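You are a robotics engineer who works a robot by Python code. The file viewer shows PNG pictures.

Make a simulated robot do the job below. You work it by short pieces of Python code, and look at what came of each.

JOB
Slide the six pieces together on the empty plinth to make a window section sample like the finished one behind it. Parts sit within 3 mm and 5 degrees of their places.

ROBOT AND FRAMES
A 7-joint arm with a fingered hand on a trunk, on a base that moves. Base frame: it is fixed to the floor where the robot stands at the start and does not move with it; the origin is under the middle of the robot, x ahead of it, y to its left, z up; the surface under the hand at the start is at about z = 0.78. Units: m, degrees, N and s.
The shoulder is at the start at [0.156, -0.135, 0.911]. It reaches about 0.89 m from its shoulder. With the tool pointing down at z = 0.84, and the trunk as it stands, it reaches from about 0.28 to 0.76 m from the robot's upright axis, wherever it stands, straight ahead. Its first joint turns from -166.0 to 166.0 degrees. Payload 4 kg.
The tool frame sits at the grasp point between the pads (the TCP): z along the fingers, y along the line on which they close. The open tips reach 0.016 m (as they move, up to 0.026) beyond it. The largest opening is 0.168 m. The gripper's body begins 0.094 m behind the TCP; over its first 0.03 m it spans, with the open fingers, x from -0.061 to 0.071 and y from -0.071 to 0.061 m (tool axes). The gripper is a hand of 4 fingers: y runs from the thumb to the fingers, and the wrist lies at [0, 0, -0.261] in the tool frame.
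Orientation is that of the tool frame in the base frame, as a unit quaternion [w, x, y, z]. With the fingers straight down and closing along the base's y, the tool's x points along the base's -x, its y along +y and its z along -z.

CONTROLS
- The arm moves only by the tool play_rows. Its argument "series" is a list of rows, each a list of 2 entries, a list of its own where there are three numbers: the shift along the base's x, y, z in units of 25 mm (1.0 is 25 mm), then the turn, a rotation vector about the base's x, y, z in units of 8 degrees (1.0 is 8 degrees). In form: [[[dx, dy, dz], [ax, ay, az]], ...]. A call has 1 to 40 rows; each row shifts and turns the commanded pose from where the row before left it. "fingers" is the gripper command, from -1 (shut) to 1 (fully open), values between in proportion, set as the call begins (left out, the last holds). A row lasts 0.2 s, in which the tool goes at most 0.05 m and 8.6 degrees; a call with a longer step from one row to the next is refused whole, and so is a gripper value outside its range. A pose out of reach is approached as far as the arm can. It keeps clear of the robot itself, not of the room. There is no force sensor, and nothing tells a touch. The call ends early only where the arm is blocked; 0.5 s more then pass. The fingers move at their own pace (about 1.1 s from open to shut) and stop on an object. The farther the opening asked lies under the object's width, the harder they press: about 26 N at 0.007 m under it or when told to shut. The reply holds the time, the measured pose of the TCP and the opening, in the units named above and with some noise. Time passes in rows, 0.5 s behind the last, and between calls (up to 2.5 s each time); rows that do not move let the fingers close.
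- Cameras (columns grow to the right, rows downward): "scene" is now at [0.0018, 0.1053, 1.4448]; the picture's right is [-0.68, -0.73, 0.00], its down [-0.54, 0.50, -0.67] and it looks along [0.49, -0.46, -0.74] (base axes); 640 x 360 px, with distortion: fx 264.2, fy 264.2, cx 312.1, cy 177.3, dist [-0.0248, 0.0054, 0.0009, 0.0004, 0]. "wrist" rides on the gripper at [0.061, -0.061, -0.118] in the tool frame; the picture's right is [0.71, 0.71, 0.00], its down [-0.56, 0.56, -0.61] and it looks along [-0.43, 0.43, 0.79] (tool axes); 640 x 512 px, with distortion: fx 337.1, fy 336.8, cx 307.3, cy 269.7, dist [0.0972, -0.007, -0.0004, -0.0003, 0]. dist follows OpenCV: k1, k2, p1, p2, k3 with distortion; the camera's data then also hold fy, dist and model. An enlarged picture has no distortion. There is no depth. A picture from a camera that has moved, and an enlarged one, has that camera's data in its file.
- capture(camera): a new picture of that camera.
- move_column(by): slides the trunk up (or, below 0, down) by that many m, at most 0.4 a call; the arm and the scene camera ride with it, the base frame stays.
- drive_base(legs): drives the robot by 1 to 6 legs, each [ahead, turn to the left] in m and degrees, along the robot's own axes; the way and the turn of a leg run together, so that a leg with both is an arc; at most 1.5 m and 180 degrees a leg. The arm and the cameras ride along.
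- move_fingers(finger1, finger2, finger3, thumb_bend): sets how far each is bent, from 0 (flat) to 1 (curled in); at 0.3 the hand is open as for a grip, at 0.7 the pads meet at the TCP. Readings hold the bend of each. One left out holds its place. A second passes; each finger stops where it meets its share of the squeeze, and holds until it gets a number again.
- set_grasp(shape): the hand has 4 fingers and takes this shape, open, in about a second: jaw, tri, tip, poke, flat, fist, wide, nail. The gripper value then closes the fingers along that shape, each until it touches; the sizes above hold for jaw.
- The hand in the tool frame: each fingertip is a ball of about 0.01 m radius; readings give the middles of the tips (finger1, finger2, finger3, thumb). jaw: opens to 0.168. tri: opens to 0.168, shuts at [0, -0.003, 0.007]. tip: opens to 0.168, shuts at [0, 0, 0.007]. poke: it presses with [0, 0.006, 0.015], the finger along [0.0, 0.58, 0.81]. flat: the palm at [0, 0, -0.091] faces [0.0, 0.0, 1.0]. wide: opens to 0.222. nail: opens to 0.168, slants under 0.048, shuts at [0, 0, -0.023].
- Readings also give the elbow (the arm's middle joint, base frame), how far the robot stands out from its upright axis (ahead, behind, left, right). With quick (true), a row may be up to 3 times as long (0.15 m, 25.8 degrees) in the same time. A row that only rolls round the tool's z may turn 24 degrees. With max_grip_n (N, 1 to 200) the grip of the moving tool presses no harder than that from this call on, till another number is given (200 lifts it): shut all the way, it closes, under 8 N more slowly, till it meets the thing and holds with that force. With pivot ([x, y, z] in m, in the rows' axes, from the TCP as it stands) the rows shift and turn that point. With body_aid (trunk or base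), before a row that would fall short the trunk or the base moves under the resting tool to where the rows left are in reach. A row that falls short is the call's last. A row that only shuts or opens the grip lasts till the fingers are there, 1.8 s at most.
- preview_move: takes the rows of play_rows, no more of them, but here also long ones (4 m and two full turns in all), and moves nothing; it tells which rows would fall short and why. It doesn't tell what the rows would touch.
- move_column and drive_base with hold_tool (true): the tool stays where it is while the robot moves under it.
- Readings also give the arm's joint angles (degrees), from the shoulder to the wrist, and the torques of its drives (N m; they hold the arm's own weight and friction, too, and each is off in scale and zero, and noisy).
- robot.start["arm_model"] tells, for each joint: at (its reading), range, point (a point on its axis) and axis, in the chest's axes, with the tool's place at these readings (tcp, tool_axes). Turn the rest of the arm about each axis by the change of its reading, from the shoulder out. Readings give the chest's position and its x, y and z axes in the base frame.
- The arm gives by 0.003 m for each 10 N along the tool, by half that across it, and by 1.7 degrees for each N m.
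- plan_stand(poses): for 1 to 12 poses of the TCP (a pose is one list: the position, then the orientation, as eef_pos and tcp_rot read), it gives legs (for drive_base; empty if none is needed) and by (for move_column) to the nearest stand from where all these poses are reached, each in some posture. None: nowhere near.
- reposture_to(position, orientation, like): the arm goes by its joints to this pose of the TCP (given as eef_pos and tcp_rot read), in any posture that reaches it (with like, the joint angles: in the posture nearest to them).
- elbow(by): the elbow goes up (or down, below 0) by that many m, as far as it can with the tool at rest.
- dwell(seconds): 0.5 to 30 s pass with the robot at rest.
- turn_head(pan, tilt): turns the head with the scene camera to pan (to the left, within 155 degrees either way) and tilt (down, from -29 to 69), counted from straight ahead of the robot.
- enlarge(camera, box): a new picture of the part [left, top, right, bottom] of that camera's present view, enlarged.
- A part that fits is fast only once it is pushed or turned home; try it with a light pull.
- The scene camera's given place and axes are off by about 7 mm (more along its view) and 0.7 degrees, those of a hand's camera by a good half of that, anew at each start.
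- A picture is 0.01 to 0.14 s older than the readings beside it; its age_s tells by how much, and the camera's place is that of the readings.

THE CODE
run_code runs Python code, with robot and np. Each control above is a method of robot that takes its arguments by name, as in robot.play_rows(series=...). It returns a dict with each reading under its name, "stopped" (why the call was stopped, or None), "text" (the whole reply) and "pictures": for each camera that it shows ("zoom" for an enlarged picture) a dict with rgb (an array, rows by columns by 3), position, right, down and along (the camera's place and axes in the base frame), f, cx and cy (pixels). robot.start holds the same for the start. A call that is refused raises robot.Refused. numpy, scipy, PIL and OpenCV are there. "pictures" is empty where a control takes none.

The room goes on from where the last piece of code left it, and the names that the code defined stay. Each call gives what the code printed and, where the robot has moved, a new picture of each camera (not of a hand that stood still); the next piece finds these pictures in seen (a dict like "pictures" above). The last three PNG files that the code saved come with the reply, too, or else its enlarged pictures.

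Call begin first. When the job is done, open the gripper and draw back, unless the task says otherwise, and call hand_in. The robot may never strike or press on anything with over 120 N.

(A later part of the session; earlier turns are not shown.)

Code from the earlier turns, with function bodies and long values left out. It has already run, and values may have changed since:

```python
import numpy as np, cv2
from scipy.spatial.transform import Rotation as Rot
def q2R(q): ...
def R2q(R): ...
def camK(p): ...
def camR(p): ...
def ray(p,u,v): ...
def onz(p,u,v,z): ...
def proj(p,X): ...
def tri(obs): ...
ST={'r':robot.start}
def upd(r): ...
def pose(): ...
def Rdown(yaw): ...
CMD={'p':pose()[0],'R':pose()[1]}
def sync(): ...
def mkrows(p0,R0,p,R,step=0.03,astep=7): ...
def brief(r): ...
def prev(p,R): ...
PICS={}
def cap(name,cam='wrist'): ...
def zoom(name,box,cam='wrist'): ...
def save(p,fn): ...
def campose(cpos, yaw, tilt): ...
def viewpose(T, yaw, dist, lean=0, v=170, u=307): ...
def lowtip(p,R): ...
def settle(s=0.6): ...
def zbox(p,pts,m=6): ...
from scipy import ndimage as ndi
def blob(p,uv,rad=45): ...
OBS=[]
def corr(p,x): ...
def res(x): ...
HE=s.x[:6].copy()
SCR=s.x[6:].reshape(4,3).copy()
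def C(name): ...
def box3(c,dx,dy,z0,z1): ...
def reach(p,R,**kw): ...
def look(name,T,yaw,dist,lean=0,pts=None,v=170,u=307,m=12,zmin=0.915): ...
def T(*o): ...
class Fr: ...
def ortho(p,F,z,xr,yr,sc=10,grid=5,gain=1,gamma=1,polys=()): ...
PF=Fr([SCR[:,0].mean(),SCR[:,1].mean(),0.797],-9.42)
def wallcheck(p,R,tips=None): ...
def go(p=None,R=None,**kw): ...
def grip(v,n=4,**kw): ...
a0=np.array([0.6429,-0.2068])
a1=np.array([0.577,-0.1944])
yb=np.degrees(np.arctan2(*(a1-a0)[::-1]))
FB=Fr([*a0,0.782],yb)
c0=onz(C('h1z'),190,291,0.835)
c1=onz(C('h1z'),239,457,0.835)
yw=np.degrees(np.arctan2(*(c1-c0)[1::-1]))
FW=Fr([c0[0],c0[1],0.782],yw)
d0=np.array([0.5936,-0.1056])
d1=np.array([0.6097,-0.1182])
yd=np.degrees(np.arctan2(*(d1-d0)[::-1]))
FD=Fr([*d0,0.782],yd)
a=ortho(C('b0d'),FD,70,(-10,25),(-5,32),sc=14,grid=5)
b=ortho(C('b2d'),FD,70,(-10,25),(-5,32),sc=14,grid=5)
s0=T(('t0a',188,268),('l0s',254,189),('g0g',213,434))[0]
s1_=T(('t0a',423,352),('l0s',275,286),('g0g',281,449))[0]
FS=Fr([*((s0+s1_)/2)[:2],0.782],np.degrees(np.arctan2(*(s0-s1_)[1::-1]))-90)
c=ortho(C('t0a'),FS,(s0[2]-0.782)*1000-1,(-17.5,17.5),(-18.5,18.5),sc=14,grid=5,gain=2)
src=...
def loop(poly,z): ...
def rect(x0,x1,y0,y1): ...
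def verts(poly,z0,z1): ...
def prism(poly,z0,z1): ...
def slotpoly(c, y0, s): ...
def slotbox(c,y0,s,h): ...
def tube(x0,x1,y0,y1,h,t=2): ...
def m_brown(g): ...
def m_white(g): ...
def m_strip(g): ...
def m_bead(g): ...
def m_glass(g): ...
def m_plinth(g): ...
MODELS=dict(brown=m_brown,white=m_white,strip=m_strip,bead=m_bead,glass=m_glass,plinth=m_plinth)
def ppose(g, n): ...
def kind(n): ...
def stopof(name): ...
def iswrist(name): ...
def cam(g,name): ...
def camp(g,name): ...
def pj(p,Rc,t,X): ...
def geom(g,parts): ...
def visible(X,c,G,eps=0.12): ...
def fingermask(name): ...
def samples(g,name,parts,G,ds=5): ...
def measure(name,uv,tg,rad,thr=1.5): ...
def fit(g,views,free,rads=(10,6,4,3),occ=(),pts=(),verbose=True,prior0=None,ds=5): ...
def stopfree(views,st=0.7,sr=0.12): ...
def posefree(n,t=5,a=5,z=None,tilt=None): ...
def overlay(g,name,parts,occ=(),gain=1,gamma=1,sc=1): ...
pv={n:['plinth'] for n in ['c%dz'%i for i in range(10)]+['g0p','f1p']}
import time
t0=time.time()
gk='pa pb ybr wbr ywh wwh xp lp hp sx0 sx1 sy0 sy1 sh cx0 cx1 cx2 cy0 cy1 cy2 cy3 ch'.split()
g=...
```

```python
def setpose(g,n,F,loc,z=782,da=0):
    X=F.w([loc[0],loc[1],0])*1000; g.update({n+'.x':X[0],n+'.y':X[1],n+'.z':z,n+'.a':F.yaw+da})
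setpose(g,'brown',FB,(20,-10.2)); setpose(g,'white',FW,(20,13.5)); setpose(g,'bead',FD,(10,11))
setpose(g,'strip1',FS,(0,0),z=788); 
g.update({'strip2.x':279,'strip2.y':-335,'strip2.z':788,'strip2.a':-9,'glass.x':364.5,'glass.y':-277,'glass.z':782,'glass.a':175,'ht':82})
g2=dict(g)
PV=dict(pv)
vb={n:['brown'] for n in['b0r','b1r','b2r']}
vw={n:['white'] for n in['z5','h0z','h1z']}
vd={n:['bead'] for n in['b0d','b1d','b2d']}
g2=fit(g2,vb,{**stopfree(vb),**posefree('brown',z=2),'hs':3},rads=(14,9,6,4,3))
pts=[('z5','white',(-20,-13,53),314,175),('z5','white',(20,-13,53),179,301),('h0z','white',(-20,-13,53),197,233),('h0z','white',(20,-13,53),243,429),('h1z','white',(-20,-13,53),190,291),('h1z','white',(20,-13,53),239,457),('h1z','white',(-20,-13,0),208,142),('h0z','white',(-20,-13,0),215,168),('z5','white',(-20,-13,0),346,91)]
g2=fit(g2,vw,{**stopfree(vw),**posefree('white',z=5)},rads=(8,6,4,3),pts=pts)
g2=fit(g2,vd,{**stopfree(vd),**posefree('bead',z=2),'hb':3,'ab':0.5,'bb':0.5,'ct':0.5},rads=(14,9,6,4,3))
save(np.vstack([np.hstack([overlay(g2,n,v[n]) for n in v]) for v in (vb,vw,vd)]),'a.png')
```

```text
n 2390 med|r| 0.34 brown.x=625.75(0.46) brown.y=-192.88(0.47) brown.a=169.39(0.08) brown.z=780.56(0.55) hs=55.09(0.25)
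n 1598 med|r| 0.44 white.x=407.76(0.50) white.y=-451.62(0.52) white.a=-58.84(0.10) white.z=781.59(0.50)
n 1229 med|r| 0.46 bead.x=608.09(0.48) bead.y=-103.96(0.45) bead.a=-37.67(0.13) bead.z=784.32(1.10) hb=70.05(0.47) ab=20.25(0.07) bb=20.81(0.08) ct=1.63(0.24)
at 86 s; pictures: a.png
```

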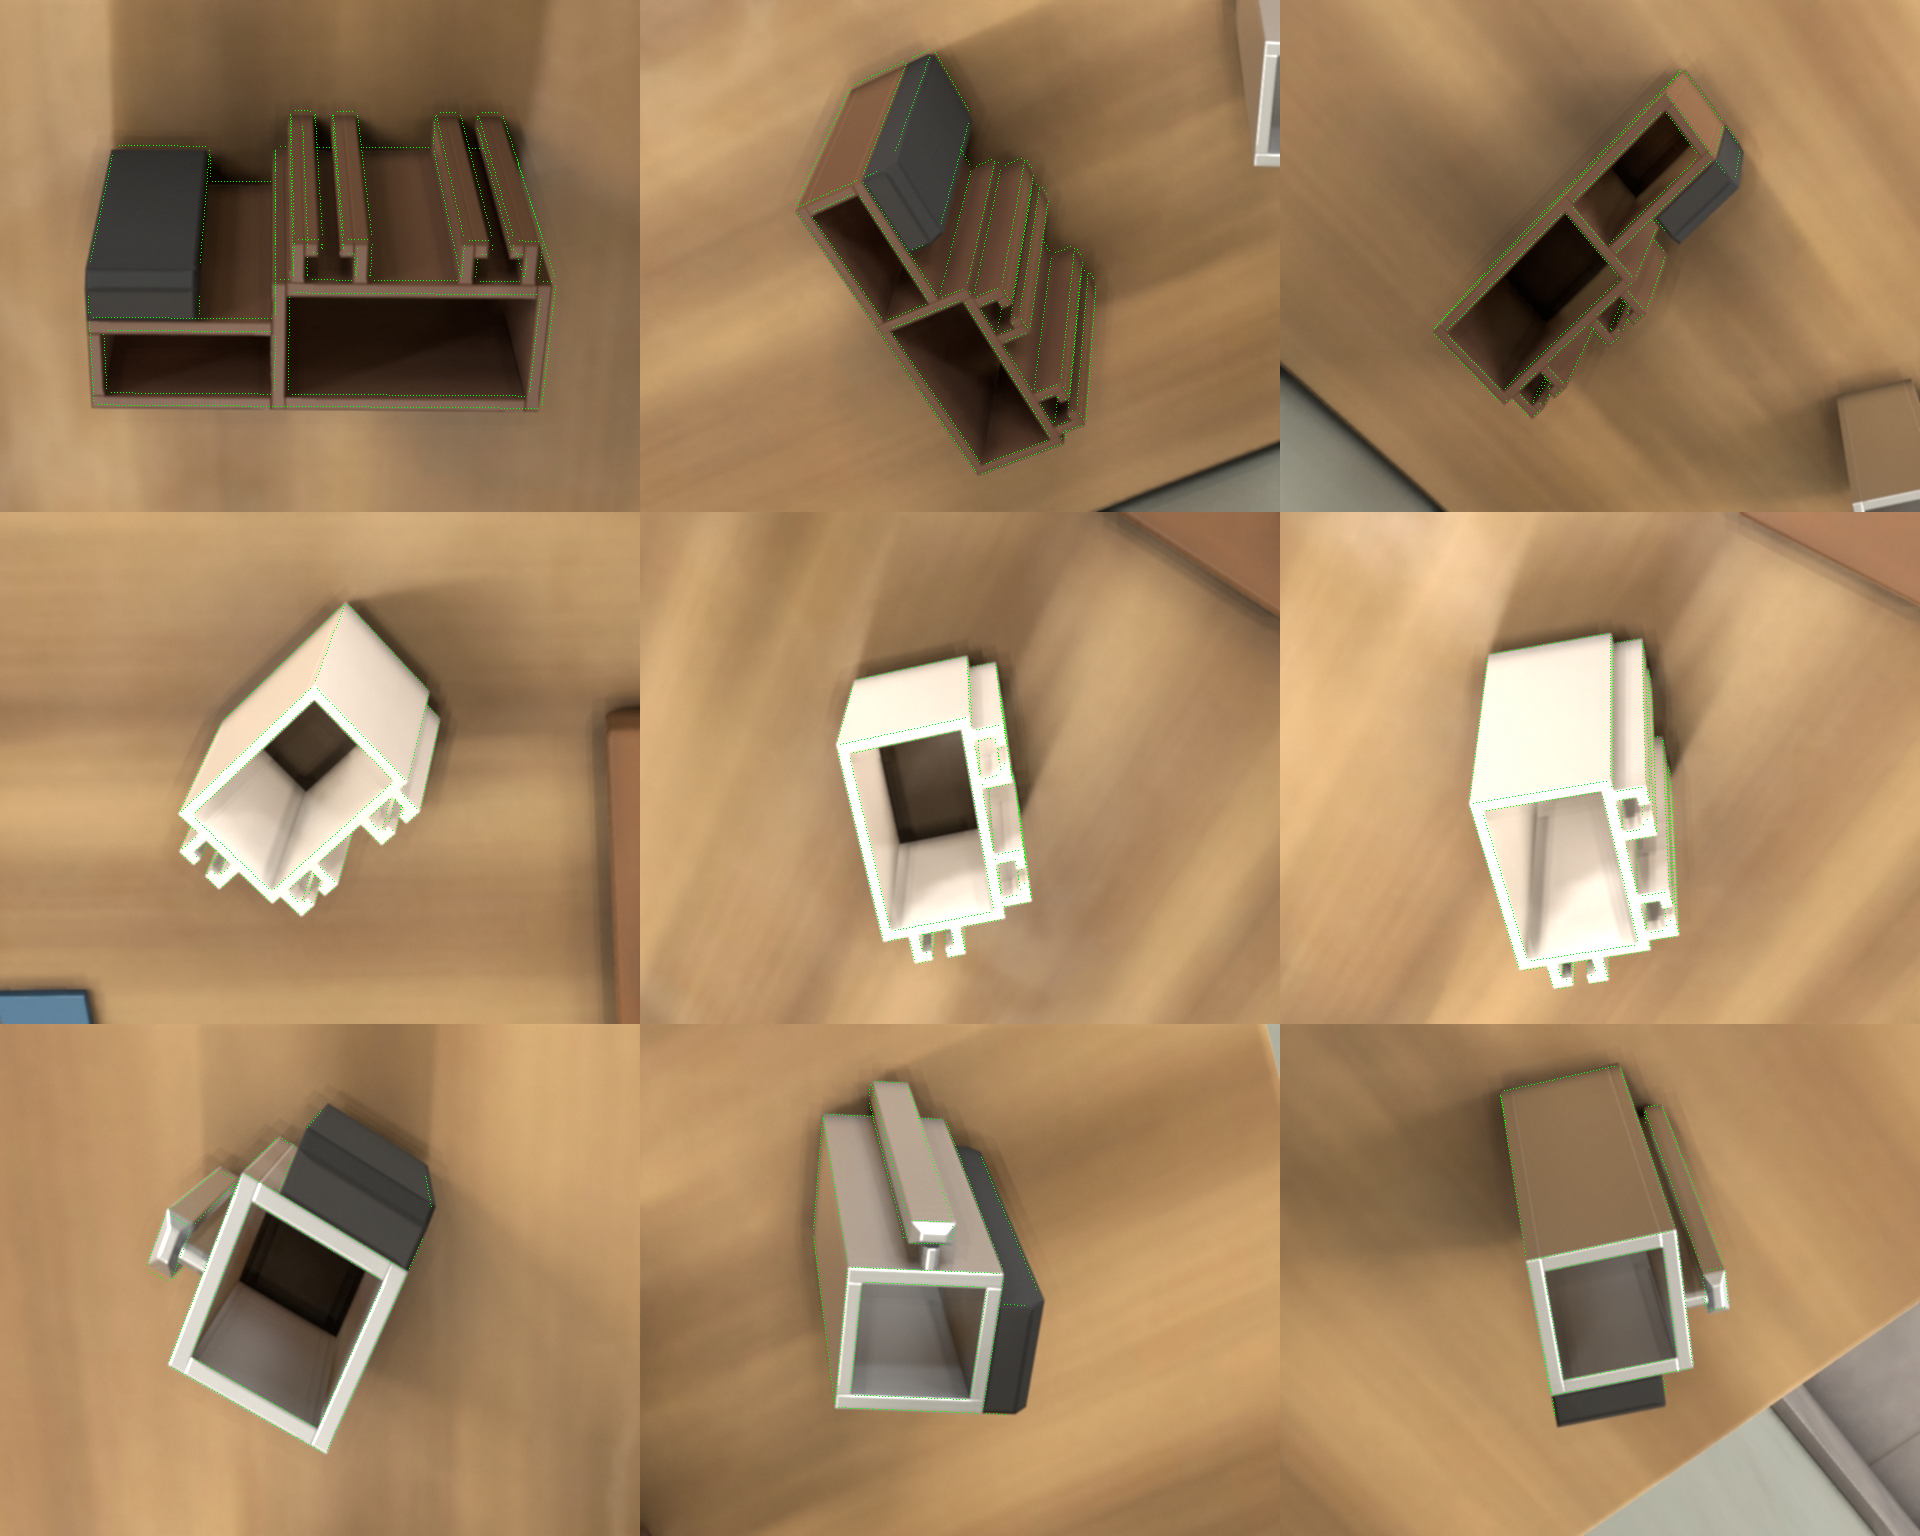

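```python
src=src.replace("prism(rect(-a-6,-a-3,-3,3),c,h-c)","prism(rect(-a-g['rx']-1.5,-a-g['rx']+1.5,g['ry']-3,g['ry']+3),c,h-c)")
exec(src); g2.update(rx=4.5,ry=0.3,hs=54)
vs={'t0a':['strip1'],'t0b':['strip2'],'l0s':['strip1','strip2'],'g0g':['strip1','strip2'],'z4':['strip1','strip2']}
hh=82
pts=[('t0a','strip1',(0,12,hh),189,266),('l0s','strip1',(0,12,hh),254,189),('g0g','strip1',(0,12,hh),213,434),('t0a','strip1',(0,-12,hh),423,352),('l0s','strip1',(0,-12,hh),275,286),('g0g','strip1',(0,-12,hh),281,449),
('t0b','strip2',(0,12,hh),252,288),('l0s','strip2',(0,12,hh),303,422),('g0g','strip2',(0,12,hh),388,477),('t0b','strip2',(0,-12,hh),464,366),('l0s','strip2',(0,-12,hh),320,492),('g0g','strip2',(0,-12,hh),453,489)]
g2=fit(g2,vs,{**stopfree(vs),**posefree('strip1',z=5),**posefree('strip2',z=5),'wt':0.5},rads=(6,4,3),pts=pts)
vg={'l0z':['glass'],'g0g':['glass'],'z4':['glass']}
# glass local: spacer end at -x ; a=175 -> spacer toward +X
pts=[('l0z','glass',(-32.5,-13,0),501,151),('l0z','glass',(32.5,-13,0),209,166),('l0z','glass',(32.5,13,95),187,462),('l0z','glass',(-32.5,13,95),554,446),('g0g','glass',(-32.5,-13,0),328,27),('g0g','glass',(-32.5,13,0),392,43),('g0g','glass',(-32.5,13,95),454,226),('g0g','glass',(32.5,-13,0),257,177),('z4','glass',(32.5,13,0),334,235)]
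g2=fit(g2,vg,{**stopfree(vg),**posefree('glass',z=3),'hg':5,'lg':3,'tg':2},rads=(8,6,4,3),pts=pts)
ims=[overlay(g2,n,vs[n],gain=1.5) for n in ['t0a','t0b','l0s']]+[overlay(g2,'g0g',['strip1','strip2','glass']),overlay(g2,'z4',['strip1','strip2','glass']),overlay(g2,'l0z',['glass'])]
save(np.vstack([np.hstack(ims[:3]),np.hstack(ims[3:])]),'a.png')
```

```text
n 1235 med|r| 0.93 strip1.x=288.82(0.50) strip1.y=-274.14(0.46) strip1.a=-9.01(0.18) strip1.z=786.15(0.82) strip2.x=278.91(0.50) strip2.y=-336.77(0.51) strip2.a=-9.22(0.22) strip2.z=786.96(0.83) wt=26.57(0.15)
n 296 med|r| 2.95 glass.x=364.60(0.59) glass.y=-286.08(0.57) glass.a=172.89(0.19) glass.z=779.68(0.72) hg=86.12(0.55) lg=62.18(0.60) tg=5.52(0.20)
at 86 s; pictures: a.png
```

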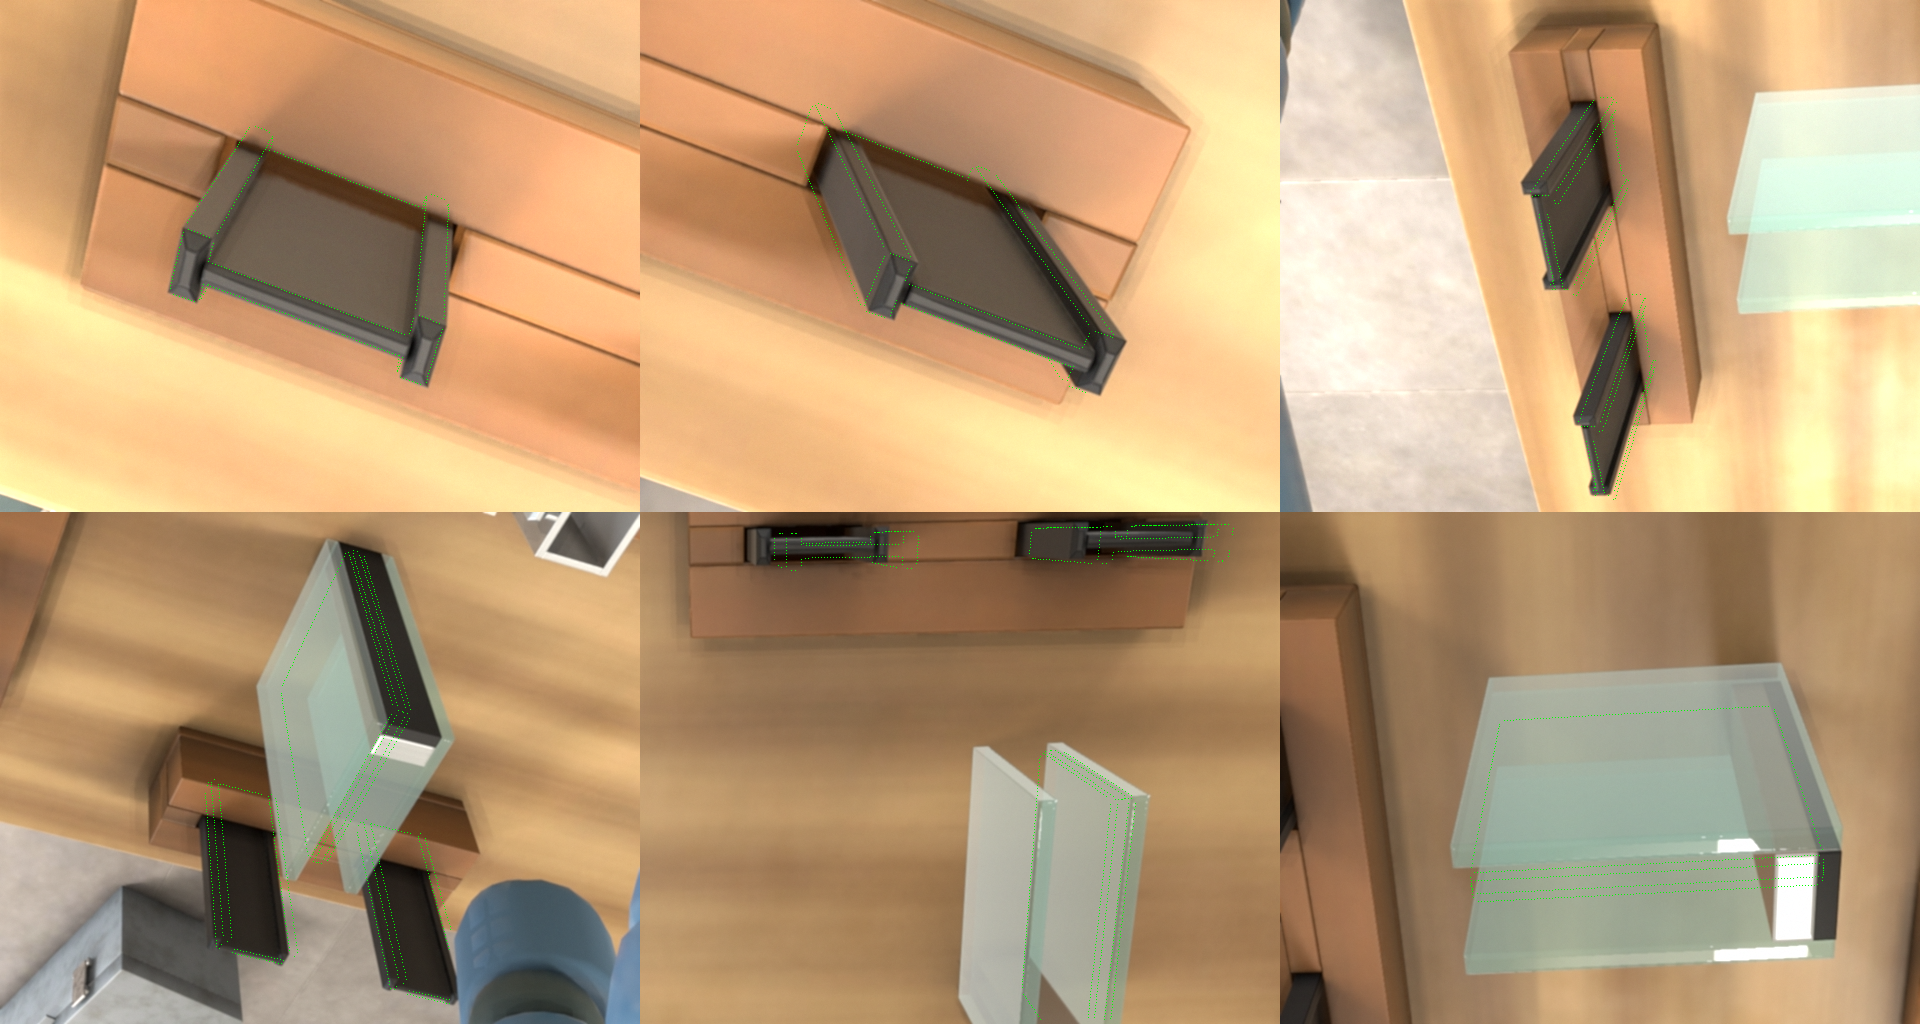

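```python
src=src.replace("for name,pl in views.items():\n            for n,idx","for name,pl in (views.items() if rad else []):\n            for n,idx")
src=src.replace("W=(w0/2.5)**2/(1+(rr/(0.25*rad))**2)","W=(w0/2.5)**2/(1+(rr/(0.25*max(rad,1)))**2)").replace("W[-2*len(pts):]=1/(1+(rr[-2*len(pts):]/4)**2)","W[-2*len(pts):]=0.25/(1+(rr[-2*len(pts):]/(4 if rad else 15))**2)")
src=src.replace("    if verbose:\n","    if verbose and len(pts): print('pts',np.round(r[-2*len(pts):]).astype(int).reshape(-1,2).tolist())\n    if verbose:\n")
exec(src)
g3={k:v for k,v in g2.items() if not(k[0]=='s' and k[1].isdigit())}
g3.update(hg=95,lg=65,tg=26,hs=54.5); g3.update({'glass.y':-277,'glass.z':782})
gp_=pts
H_=54.5
ptsall=gp_+[('t0a','strip1',(0,12,hh),189,266),('l0s','strip1',(0,12,hh),254,189),('g0g','strip1',(0,12,hh),213,434),('t0a','strip1',(0,-12,hh),423,352),('l0s','strip1',(0,-12,hh),275,286),('g0g','strip1',(0,-12,hh),281,449),
('t0b','strip2',(0,12,hh),252,288),('l0s','strip2',(0,12,hh),303,422),('g0g','strip2',(0,12,hh),388,477),('t0b','strip2',(0,-12,hh),464,366),('l0s','strip2',(0,-12,hh),320,492),('g0g','strip2',(0,-12,hh),453,489),
('z4','strip2',(0,12,hh),242,31),('z4','strip2',(0,-12,hh),123,35),('z4','strip1',(0,12,hh),559,26),('z4','strip1',(0,-12,hh),440,29)]
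ptsall+=[(n,a,(x,y,z if z==0 else H_),u,v) for n,a,(x,y,z),u,v in [('z5','white',(-20,-13,53),314,175),('z5','white',(20,-13,53),179,301),('h0z','white',(-20,-13,53),197,233),('h0z','white',(20,-13,53),243,429),('h1z','white',(-20,-13,53),190,291),('h1z','white',(20,-13,53),239,457),('h1z','white',(-20,-13,0),208,142),('h0z','white',(-20,-13,0),215,168),('z5','white',(-20,-13,0),346,91)]]
ptsall+=[('b0r','brown',(47,10,H_),91,407),('b1r','brown',(47,10,H_),157,210),('b2r','brown',(47,10,H_),385,92),('b0r','brown',(-20,10,H_),539,411),('b1r','brown',(-20,10,H_),339,475),('b2r','brown',(-20,10,H_),155,331),('b0r','brown',(-20,-10,H_),551,286),('b1r','brown',(47,10,0),211,89),('b2r','brown',(47,10,0),402,70),('b0r','brown',(47,-10,0),111,150)]
ptsall+=[('b0d','bead',(-10.1,-10.4,70),170,341),('b1d','bead',(-10.1,-10.4,70),209,243),('b2d','bead',(-10.1,-10.4,70),395,206),('b0d','bead',(10.1,-10.4,70),327,429),('b1d','bead',(10.1,-10.4,70),195,384),('b2d','bead',(10.1,-10.4,70),246,236),('b1d','bead',(-10.1,-10.4,0),184,90),('b2d','bead',(-10.1,-10.4,0),338,39)]
for i,j,u,v in OBS: ptsall.append(('c%dz'%i,'plinth',([-62.5,-62.5,62.5,62.5][j],[-46,46,46,-46][j],1),u,v))
for n in ['g0p','f1p']:
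    for j in range(4):
        b=blob(PICS[n],proj(C(n),SCR[j])[0],40)
        if b: ptsall.append((n,'plinth',([-62.5,-62.5,62.5,62.5][j],[-46,46,46,-46][j],1),b[1],b[2]))
AV={}
for v in (pv,vb,vw,vd,vs,vg):
    for n in v: AV[n]=AV.get(n,[])+v[n]
fr={**stopfree(AV),**{'he.%d'%i:(3 if i<3 else 0.5) for i in range(6)}}
for n in ['plinth','brown','white','bead','glass','strip1','strip2']: fr.update(posefree(n,10,10,z=10))
HE0={'he.%d'%i:0 for i in range(6)}
g3=fit(g3,AV,fr,rads=(0,0,0),pts=ptsall,prior0=HE0)
for n in AV: print(n,np.round([g3[stopof(n)+'.%d'%i] for i in range(6)],2))
```

```text
pts [[-1, -4], [1, -4], [1, 4], [-2, 3], [-6, -2], [2, 2], [2, 1], [-4, -4], [-4, 1], [1, 0], [1, 1], [0, 0], [0, 0], [0, -1], [0, 1], [2, 2], [1, 0], [2, -1], [-2, -1], [-1, 0], [0, 1], [0, 0], [1, 0], [0, 0], [0, -1], [1, -1], [-1, 1], [0, 0], [0, 0], [-1, -1], [0, 0], [1, 1], [0, 1], [1, 0], [0, 0], [-2, -1], [0, 0], [-1, 0], [0, 0], [-1, 0], [2, -1], [0, 0], [2, -1], [1, 0], [-1, 0], [0, 0], [-1, -1], [-1, 1], [2, -2], [0, 0], [0, 2], [0, 2], [0, 0], [0, 0], [0, 0], [0, 0], [0, 0], [0, 0], [0, 0], [0, 0], [0, 0], [0, 0], [0, 0], [1, 0], [0, 0], [0, 0], [0, 1], [0, 0], [0, 0], [0, 1], [0, 0], [0, 0], [1, 0], [0, 0], [0, 0], [0, 0], [0, 0], [0, 0], [0, -1], [0, 0], [0, 0], [0, 0], [0, 0], [0, 0], [0, 0], [0, 0], [0, 0], [0, 0], [0, -1], [1, 1], [0, 1], [1, 0], [1, 0], [0, 0], [0, 0], [1, 0], [0, 0]]
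n 194 med|r| 0.37 he.0=1.68(0.62) he.1=2.97(1.05) he.2=2.44(1.26) he.3=0.23(0.11) he.4=-0.09(0.12) he.5=-0.24(0.14) plinth.x=395.87(0.30) plinth.y=-140.31(0.29) plinth.a=-8.81(0.17) plinth.z=795.28(1.54) brown.x=626.10(0.56) brown.y=-192.44(0.59) brown.a=169.73(0.27) brown.z=781.21(1.69) white.x=408.29(0.63) white.y=-451.93(0.69) white.a=-58.92(0.44) white.z=781.52(2.05) bead.x=608.43(0.54) bead.y=-103.54(0.53) bead.a=-37.26(0.59) bead.z=783.57(1.70) glass.x=364.02(0.46) glass.y=-290.31(0.46) glass.a=172.89(0.34) glass.z=779.55(1.74) strip1.x=287.62(0.48) strip1.y=-275.17(0.45) strip1.a=-8.60(0.53) strip1.z=784.77(1.70) strip2.x=277.76(0.48) strip2.y=-338.68(0.52) strip2.a=-8.32(0.56) strip2.z=785.13(1.72)
c0z [-0.36  0.07 -0.17  0.01  0.07  0.02]
c1z [ 0.66  0.01  0.02  0.   -0.11 -0.01]
c2z [ 0.27  0.06  0.13  0.02 -0.05 -0.01]
c3z [-0.39  0.16  0.28  0.04  0.07  0.02]
c4z [-0.02  0.2  -0.08  0.03  0.   -0.01]
c5z [-0.09  0.29 -0.15  0.04  0.03  0.01]
c6z [-0.41  0.04 -0.13  0.01  0.07 -0.02]
c7z [-0.48  0.29  0.06  0.05  0.08 -0.  ]
c8z [ 0.39 -0.   -0.08  0.01 -0.08  0.01]
c9z [ 0.15  0.45 -0.19  0.08 -0.03  0.01]
g0p [ 0.13 -0.55  0.1  -0.01 -0.    0.08]
f1p [ 0.51 -0.21  0.12 -0.03 -0.08  0.02]
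b0r [-0.34  0.24 -0.02  0.04  0.01  0.07]
b1r [-0.26  0.27  0.09 -0.03 -0.   -0.03]
b2r [ 0.6  -0.52 -0.07 -0.01 -0.07 -0.08]
z5 [-0.05 -0.17 -0.11 -0.09 -0.01 -0.02]
h0z [ 0.07 -0.07 -0.05 -0.02 -0.01  0.  ]
h1z [ 0.06 -0.22  0.1  -0.05 -0.02  0.  ]
b0d [-0.34  0.24 -0.02  0.04  0.01  0.07]
b1d [-0.26  0.27  0.09 -0.03 -0.   -0.03]
b2d [ 0.6  -0.52 -0.07 -0.01 -0.07 -0.08]
t0a [-0.07 -0.15 -0.38 -0.   -0.   -0.01]
t0b [-0.07 -0.15 -0.38 -0.   -0.   -0.01]
l0s [-0.34 -0.12  0.56  0.13  0.01 -0.02]
g0g [ 0.13 -0.55  0.1  -0.01 -0.    0.08]
z4 [-0.05 -0.17 -0.11 -0.09 -0.01 -0.02]
l0z [-0.34 -0.12  0.56  0.13  0.01 -0.02]
at 86 s; pictures: none, as the robot has not moved
```

```python
src=src.replace("E=loop(rect(-g['pa'],g['pa'],-g['pb'],g['pb']),0); B=[(-g['pa'],g['pa'],-g['pb'],g['pb'],-g['pt'],0)]","E=prism(rect(g['pa0'],g['pa'],g['pb0'],g['pb']),-g['pt'],0); B=[(g['pa0'],g['pa'],g['pb0'],g['pb'],-g['pt'],0)]")
exec(src)
g4=dict(g3); g4.update(pa0=-71,pa=73,pb0=-54.5,pb=54.5,pt=14)
for k in 'xp sx0 sx1 cx0 cx1 cx2'.split(): g4[k]+=1.1
scr=[p for p in ptsall if p[1]=='plinth']
gk='pa0 pb0 pt pa pb ybr wbr ywh wwh xp lp hp sx0 sx1 sy0 sy1 sh cx0 cx1 cx2 cy0 cy1 cy2 cy3 ch'.split()
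fr2={**fr,**{k:2 for k in gk},'hs':2,'hb':2,'hg':3,'lg':2,'tg':1,'ab':.5,'bb':.5,'rx':.5,'ry':.5,'wt':.5,'ct':.3,'ysl':.5}
g4['ysl']=-2
for n in('strip1','strip2'): fr2.update({n+'.rx':0.5,n+'.ry':0.5})
g4=fit(g4,AV,fr2,rads=(6,4,3,3),pts=scr,prior0=HE0,ds=7)
ims=[overlay(g4,n,vs[n],gain=1.5) for n in ['t0a','t0b','l0s']]+[overlay(g4,'g0g',['strip1','strip2','glass']),overlay(g4,'z4',['strip1','strip2','glass']),overlay(g4,'l0z',['glass'])]
save(np.vstack([np.hstack(ims[:3]),np.hstack(ims[3:])]),'a.png')
print(np.round(np.std([[g4[stopof(n)+'.%d'%i] for i in range(6)] for n in AV],axis=0),2))
```

```text
pts [[0, 0], [0, 0], [0, 0], [0, 0], [0, 0], [0, 0], [0, 0], [0, 0], [0, 0], [0, 0], [0, 0], [0, 0], [0, -1], [0, 0], [0, 0], [0, 0], [0, 0], [1, 0], [1, 0], [0, 0], [0, 0], [0, 0], [0, -1], [0, 0], [0, 0], [0, 0], [0, 0], [1, 0], [0, 0], [0, -1], [0, 0], [0, 0], [0, -1], [0, 0], [0, 0], [0, 0], [0, 0], [1, 0], [0, 0], [0, -1], [1, 0], [0, 0], [0, 0], [0, 0], [0, -1]]
n 11454 med|r| 0.32 he.0=1.86(0.33) he.1=2.39(0.83) he.2=2.18(1.15) he.3=0.11(0.05) he.4=-0.18(0.09) he.5=-0.07(0.11) plinth.x=395.65(0.28) plinth.y=-140.22(0.26) plinth.a=-9.01(0.13) plinth.z=795.54(1.41) brown.x=625.67(0.48) brown.y=-192.73(0.47) brown.a=169.45(0.16) brown.z=781.27(1.47) white.x=407.84(0.51) white.y=-451.36(0.37) white.a=-58.83(0.18) white.z=782.15(1.52) bead.x=608.39(0.46) bead.y=-103.64(0.46) bead.a=-37.53(0.20) bead.z=783.03(1.53) glass.x=364.15(0.34) glass.y=-290.29(0.30) glass.a=172.66(0.16) glass.z=781.68(1.67) strip1.x=287.75(0.45) strip1.y=-275.10(0.43) strip1.a=-9.12(0.25) strip1.z=787.41(1.56) strip2.x=277.91(0.44) strip2.y=-338.50(0.52) strip2.a=-9.12(0.24) strip2.z=787.40(1.56) pa0=-71.15(0.11) pb0=-54.57(0.11) pt=12.54(0.36) pa=73.41(0.13) pb=54.73(0.11) ybr=26.96(0.10) wbr=7.64(0.04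) ywh=-24.01(0.10) wwh=10.65(0.04) xp=-34.38(0.10) lp=17.66(0.04) hp=14.98(0.13) sx0=-15.51(0.11) sx1=-10.13(0.13) sy0=-7.10(0.18) sy1=14.03(0.19) sh=11.97(0.29) cx0=36.62(0.18) cx1=56.23(0.15) cx2=61.54(0.13) cy0=-15.04(0.11) cy1=-9.11(0.16) cy2=16.15(0.16) cy3=22.03(0.11) ch=12.12(0.18) hs=54.88(0.21) hb=70.13(0.47) hg=94.62(0.47) lg=65.12(0.20) tg=24.02(0.08) ab=20.38(0.05) bb=20.95(0.05) rx=4.52(0.06) ry=0.49(0.08) wt=26.93(0.09) ct=1.74(0.19) ysl=-1.99(0.09) strip1.rx=-0.12(0.13) strip1.ry=0.32(0.09) strip2.rx=-0.26(0.15) strip2.ry=0.18(0.09)
[0.38 0.29 0.54 0.04 0.05 0.05]
at 86 s; pictures: a.png
```

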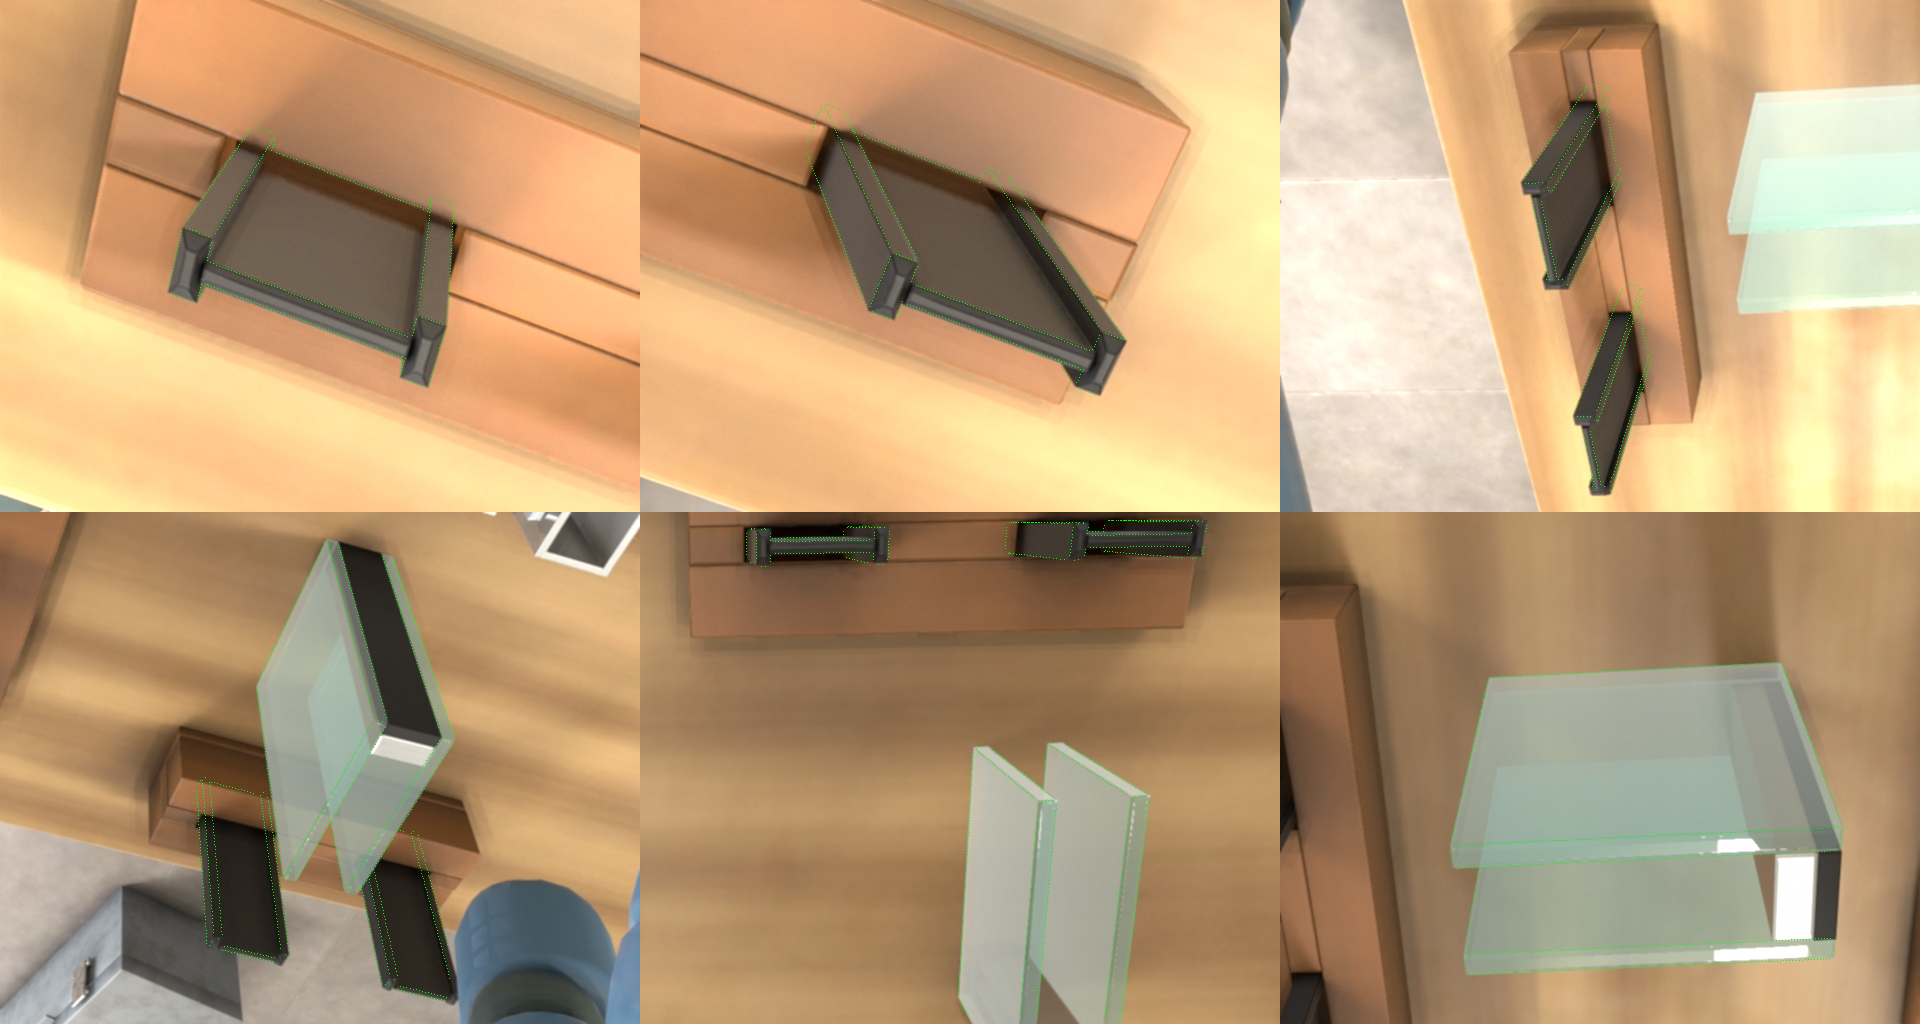

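```python
g=dict(g4); g.update(hs=55,hb=70,hg=95,lg=65,tg=24,wt=27,ht=82,ysl=-2,ry=0.5,rx=4.5)
NOM={'brown':(-34.4,27,0),'white':(-34.4,-24,0),'strip1':(-46.4,3,0),'strip2':(-22.4,3,0),'bead':(2.3,-26.5,0),'glass':(23,3.5,0)}
names={'brown':'brown9','white':'white9','strip1':'strip8','strip2':'strip9','bead':'bead9','glass':'glass9'}
g.update({'plinth9.x':483,'plinth9.y':-326,'plinth9.z':793,'plinth9.a':-99})
for k,n in names.items(): g.update({n+'.par':'plinth9',n+'.x':NOM[k][0],n+'.y':NOM[k][1],n+'.z':0,n+'.a':0})
sv={n:list(names.values()) for n in ['m0a','m0b','m0c','m1z','m1b','m2z','z6','z1','g0s']}
spts=[('m0b','white9',(-20,-13,55),583,66),('m1b','white9',(-20,-13,55),93,52),('m2z','white9',(-20,-13,55),75,331),('m0b','white9',(20,-13,55),283,79),('m1b','white9',(20,-13,55),129,338),('m2z','white9',(20,-13,55),213,372),
('m0c','brown9',(-20,10,55),566,438),('m1b','brown9',(-20,10,55),600,27),('m2z','brown9',(-20,10,55),144,25),('m0c','brown9',(47,10,55),50,457),('m1b','brown9',(47,10,55),573,484),('m2z','brown9',(47,10,55),410,127),
('z1','white9',(20,-13,55),335,221),('z6','white9',(20,-13,55),395,197),('z1','brown9',(-20,10,55),451,453),('z6','brown9',(-20,10,55),515,437),('z1','bead9',(10.2,-10.5,70),233,235),('z6','bead9',(10.2,-10.5,70),299,228)]
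g=fit(g,sv,{**stopfree(sv),**posefree('plinth9',20,10,z=10)},rads=(0,0,0),pts=spts)
fr={**stopfree(sv),**posefree('plinth9',3,2,z=3),'strip8.z':5,'strip9.z':5}
for n in names.values():
    if n!='brown9': fr.update(posefree(n,1,1))
g=fit(g,sv,fr,rads=(10,8,6,4,3),pts=spts)
ims=[overlay(g,n,sv[n],gain=1.2) for n in ['m0b','m1b','m2z','z6','z1','g0s']]
ims[-1]=cv2.copyMakeBorder(ims[-1],0,512-ims[-1].shape[0],0,640-ims[-1].shape[1],0)
ims=[cv2.copyMakeBorder(i,0,512-i.shape[0],0,640-i.shape[1],0) for i in ims]
save(np.vstack([np.hstack(ims[:3]),np.hstack(ims[3:])]),'a.png')
```

```text
pts [[-1, 0], [0, 0], [0, 0], [0, 0], [1, 2], [-1, 1], [1, 0], [0, -1], [-1, 1], [0, 0], [-2, -1], [1, -1], [-1, 5], [1, 0], [-1, 1], [-1, 1], [1, -4], [-2, -2]]
n 36 med|r| 0.72 plinth9.x=484.09(0.45) plinth9.y=-323.43(0.44) plinth9.a=-97.81(0.12) plinth9.z=794.23(0.59)
pts [[-1, 0], [-1, -1], [-1, 0], [-1, 0], [-1, 2], [-2, 1], [1, 1], [1, -3], [-1, 0], [-2, 1], [0, 0], [1, -2], [-2, 6], [2, -1], [-2, 2], [0, 0], [-2, -4], [-3, -2]]
n 11359 med|r| 0.44 plinth9.x=484.01(0.33) plinth9.y=-323.07(0.33) plinth9.a=-97.81(0.06) plinth9.z=795.12(0.31) strip8.z=-0.28(0.21) strip9.z=0.10(0.20) white9.x=-34.42(0.04) white9.y=-23.91(0.03) white9.a=-0.05(0.07) strip8.x=-46.37(0.03) strip8.y=3.13(0.05) strip8.a=0.02(0.14) strip9.x=-22.47(0.04) strip9.y=3.09(0.04) strip9.a=-0.02(0.16) bead9.x=2.73(0.05) bead9.y=-26.45(0.04) bead9.a=0.00(0.15) glass9.x=23.11(0.04) glass9.y=3.57(0.04) glass9.a=-0.06(0.06)
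at 86 s; pictures: a.png
```

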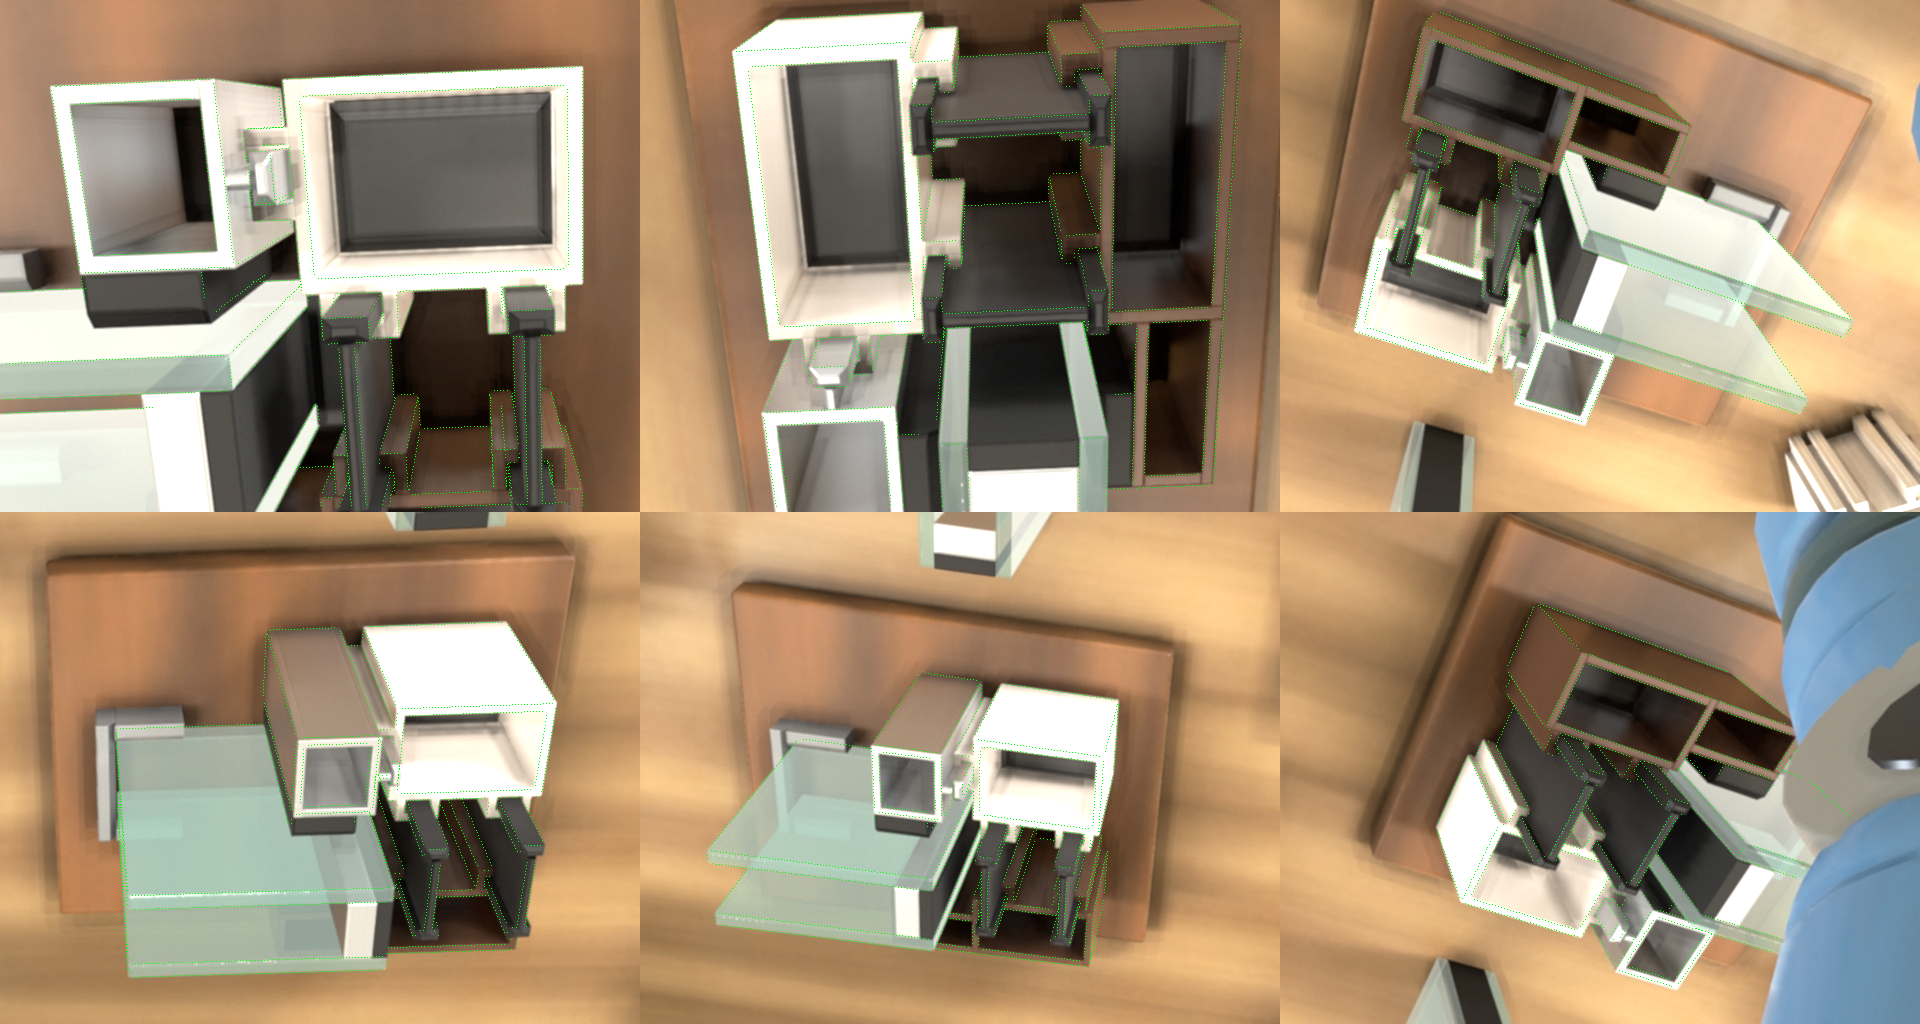

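```python
NOM={'brown':(-34.4,27,0),'white':(-34.4,-24,0),'strip1':(-46.4,3,0),'strip2':(-22.4,3,0),'bead':(2.7,-26.45,0),'glass':(23.1,3.55,0)}
ws=[p for n,p in PICS.items() if iswrist(n) and 'dist' in p]
Rct=Rot.from_matrix([p['tcp'][1].T@camR(p) for p in ws]).mean().as_matrix()
tct=np.mean([(camR(p)@Rct.T).T@(p['position']-p['tcp'][0]) for p in ws],axis=0); print(Rct,tct)
def toolpose(g,name):
    p=PICS[name]; s=stopof(name); Rc=Rot.from_rotvec([g.get(s+'.%d'%i,0) for i in (3,4,5)],degrees=True).as_matrix()@camR(p)
    R=Rc@Rct.T; return np.array(p['position'])*1000+np.array([g.get(s+'.%d'%i,0) for i in range(3)])-R@tct*1000,R
def intool(g,name,u,v,ax):
    t,R=toolpose(g,name); p=camp(g,name); o=R.T@(p['position']*1000-t); d=R.T@ray(p,u,v); return o-d*o[ax]/d[ax]
print('knuckle .64',intool(g,'f1',182,388,1),intool(g,'f1',182,388,0),'near',intool(g,'f1',160,195,0),intool(g,'f1',160,195,1))
print('knuckle .3',intool(g,'l0',178,425,1),intool(g,'l0',178,425,0))
def fingers(f1=None,f2=None,f3=None,th=None):
    kw={k:v for k,v in dict(finger1=f1,finger2=f2,finger3=f3,thumb_bend=th).items() if v is not None}
    r=upd(robot.move_fingers(**kw)); print('bend',r['bend'],'w',r['grip_width'],'tips',np.round(np.array(r['fingertips'])*1000,1).tolist(),r['stopped']); return r
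def bend(rad_mm): return 0.7-(rad_mm-9.7)/(93.6-9.7)*0.4
def partpt(g,n,loc):
    R,t=ppose(g,n); return R@np.array(loc,float)+t
def yawof(R): return np.degrees(np.arctan2(-R[0,1],R[1,1]))
def goyaw(p,yaw,cur=None,**kw):
    # turn through the stated yaw values, not the short way
    y0=CMD.get('yaw') if cur is None else cur
    n=int(max(1,np.ceil(abs(yaw-y0)/80))); p0=CMD['p'].copy()
    for i in range(1,n+1): r=go(p0+(np.array(p)-p0)*i/n,Rdown(y0+(yaw-y0)*i/n),quiet=i<n,**kw)
    CMD['yaw']=yaw; return r
CMD['yaw']=-145
fingers(0.38,0.58,0.56,0.58)
gb=partpt(g,'brown',(0,-1.8,45+7))/1000; print(gb)
goyaw([0.5,-0.17,0.95],g['brown.a']-180,astep=8)
print(reach(gb+[0,0,0.06],CMD['R'])[1])
go(gb+[0,0,0.06]); settle(); print(ST['r']['joint angles'])
```

```text
[[ 0.7072 -0.5579 -0.4343]
 [ 0.707   0.5577  0.4349]
 [-0.0004 -0.6146  0.7888]] [ 0.0616 -0.0612 -0.1184]
knuckle .64 [-78.0858   0.     -27.3663] [  0.     -32.4166 -78.5031] near [ -0.     -56.789  -27.5965] [-4422.2586    -0.      6584.4048]
knuckle .3 [-69.6695   0.     -47.3911] [  0.     -30.7913 -85.2538]
bend [0.39, 0.57, 0.56, 0.57] w 0.0682 tips [[75.3, 0.0, 7.1], [0.1, 37.3, 8.1], [-39.4, 0.3, 6.5], [0.4, -37.1, 7.0]] None
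[ 0.626  -0.191   0.8333]
t 91.4 pos [ 0.4995 -0.1695  0.9485] err mm [-0.5  0.5 -1.5] rot err [-0.2  0.2 -0.2] w 0.0699 stop None
every row is in reach
fingertips at the last pose, as now bent (base frame): [[0.552, -0.175, 0.885], [0.634, -0.153, 0.885], [0.665, -0.197, 0.885], [0.62, -0.226, 0.885]]
t 92.9 pos [ 0.6266 -0.1898  0.8935] err mm [0.6 1.2 0.2] rot err [-0.1  0.2 -0.1] w 0.07 stop None
[17.0, 2.0, 26.1, 82.4, 0.5, 71.4, -98.6]
at 94 s; pictures: scene, wrist
```

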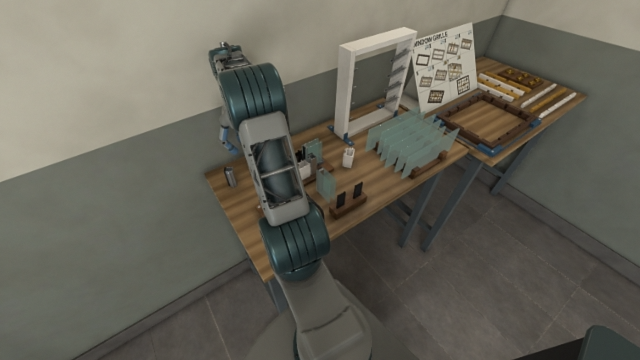

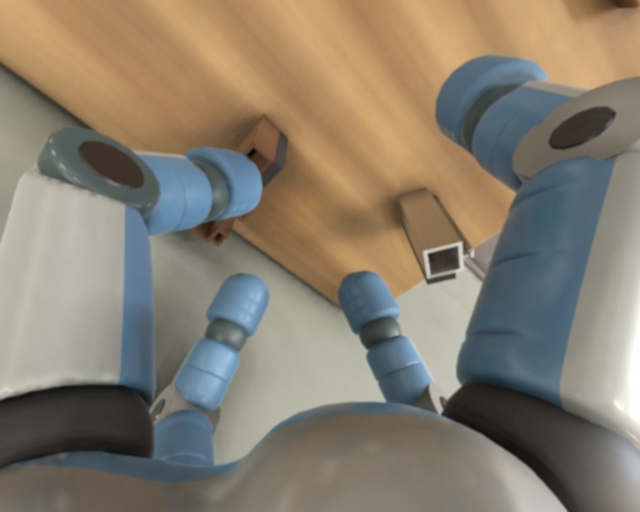

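```python
w=cap('p0'); print(proj(camp(g,'p0'),[partpt(g,'brown',(0,0,55))/1000,partpt(g,'brown',(47,0,0))/1000,partpt(g,'bead',(0,0,70))/1000]))
print(w['position'],w['along'],w['tcp'], {k:g[k] for k in g if k.startswith('brown.') or k.startswith('he.')}, stopof('p0') in [k[:-2] for k in g])
save(overlay(g,'p0',['brown','bead'],sc=2),'a.png'); print(ST['r']['text'])
```

```text
[[296.9495 189.617 ]
 [352.8062  98.4287]
 [443.026  260.1845]]
[ 0.5544 -0.2353  1.0117] [ 0.5083  0.3438 -0.7896] (array([ 0.6266, -0.1899,  0.8935]), array([[-0.9827,  0.1851, -0.0022],
       [ 0.1851,  0.9827, -0.0018],
       [ 0.0018, -0.0022, -1.    ]])) {'he.0': 1.8550005853910534, 'he.1': 2.394196835879621, 'he.2': 2.181601893626632, 'he.3': 0.10613731432617314, 'he.4': -0.18104651158696888, 'he.5': -0.07386197573332326, 'brown.x': 625.6711103784303, 'brown.y': -192.73390602273767, 'brown.z': 781.2746094543847, 'brown.a': 169.4457078273014} False
t: 93.5
eef_pos: [0.6266, -0.1899, 0.8935]
tcp_rot: [-0.001, 0.093, 0.996, -0.001]
grip_width: 0.07
shape: fingers
bend: [0.38, 0.57, 0.56, 0.57]
fingertips: [[0.0763, -0.0001, 0.0068], [0.0001, 0.0373, 0.0081], [-0.0394, 0.0003, 0.0065], [0.0004, -0.0371, 0.007]]
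joint angles: [17.0, 2.0, 26.1, 82.4, 0.5, 71.4, -98.6]
joint torques: [-0.15, 0.08, -13.8, -5.88, -0.01, 0.05, -0.02]
elbow: [0.3532, -0.0978, 1.2113]
trunk travel left (down, up): [-0.475, 0.115]
robot x, y, heading: [-0.0006, 0.0011, 0.1]
stands out: [0.71, 0.255, 0.267, 0.272]
chest position: [0.0007, 0.0004, 0.9918]
chest axes: [[1.0, 0.0, 0.0], [0.0, 1.0, 0.0], [0.0, 0.0, 1.0]]
head pan, tilt: [-43.0, 47.7]
at 94 s; pictures: a.png
```

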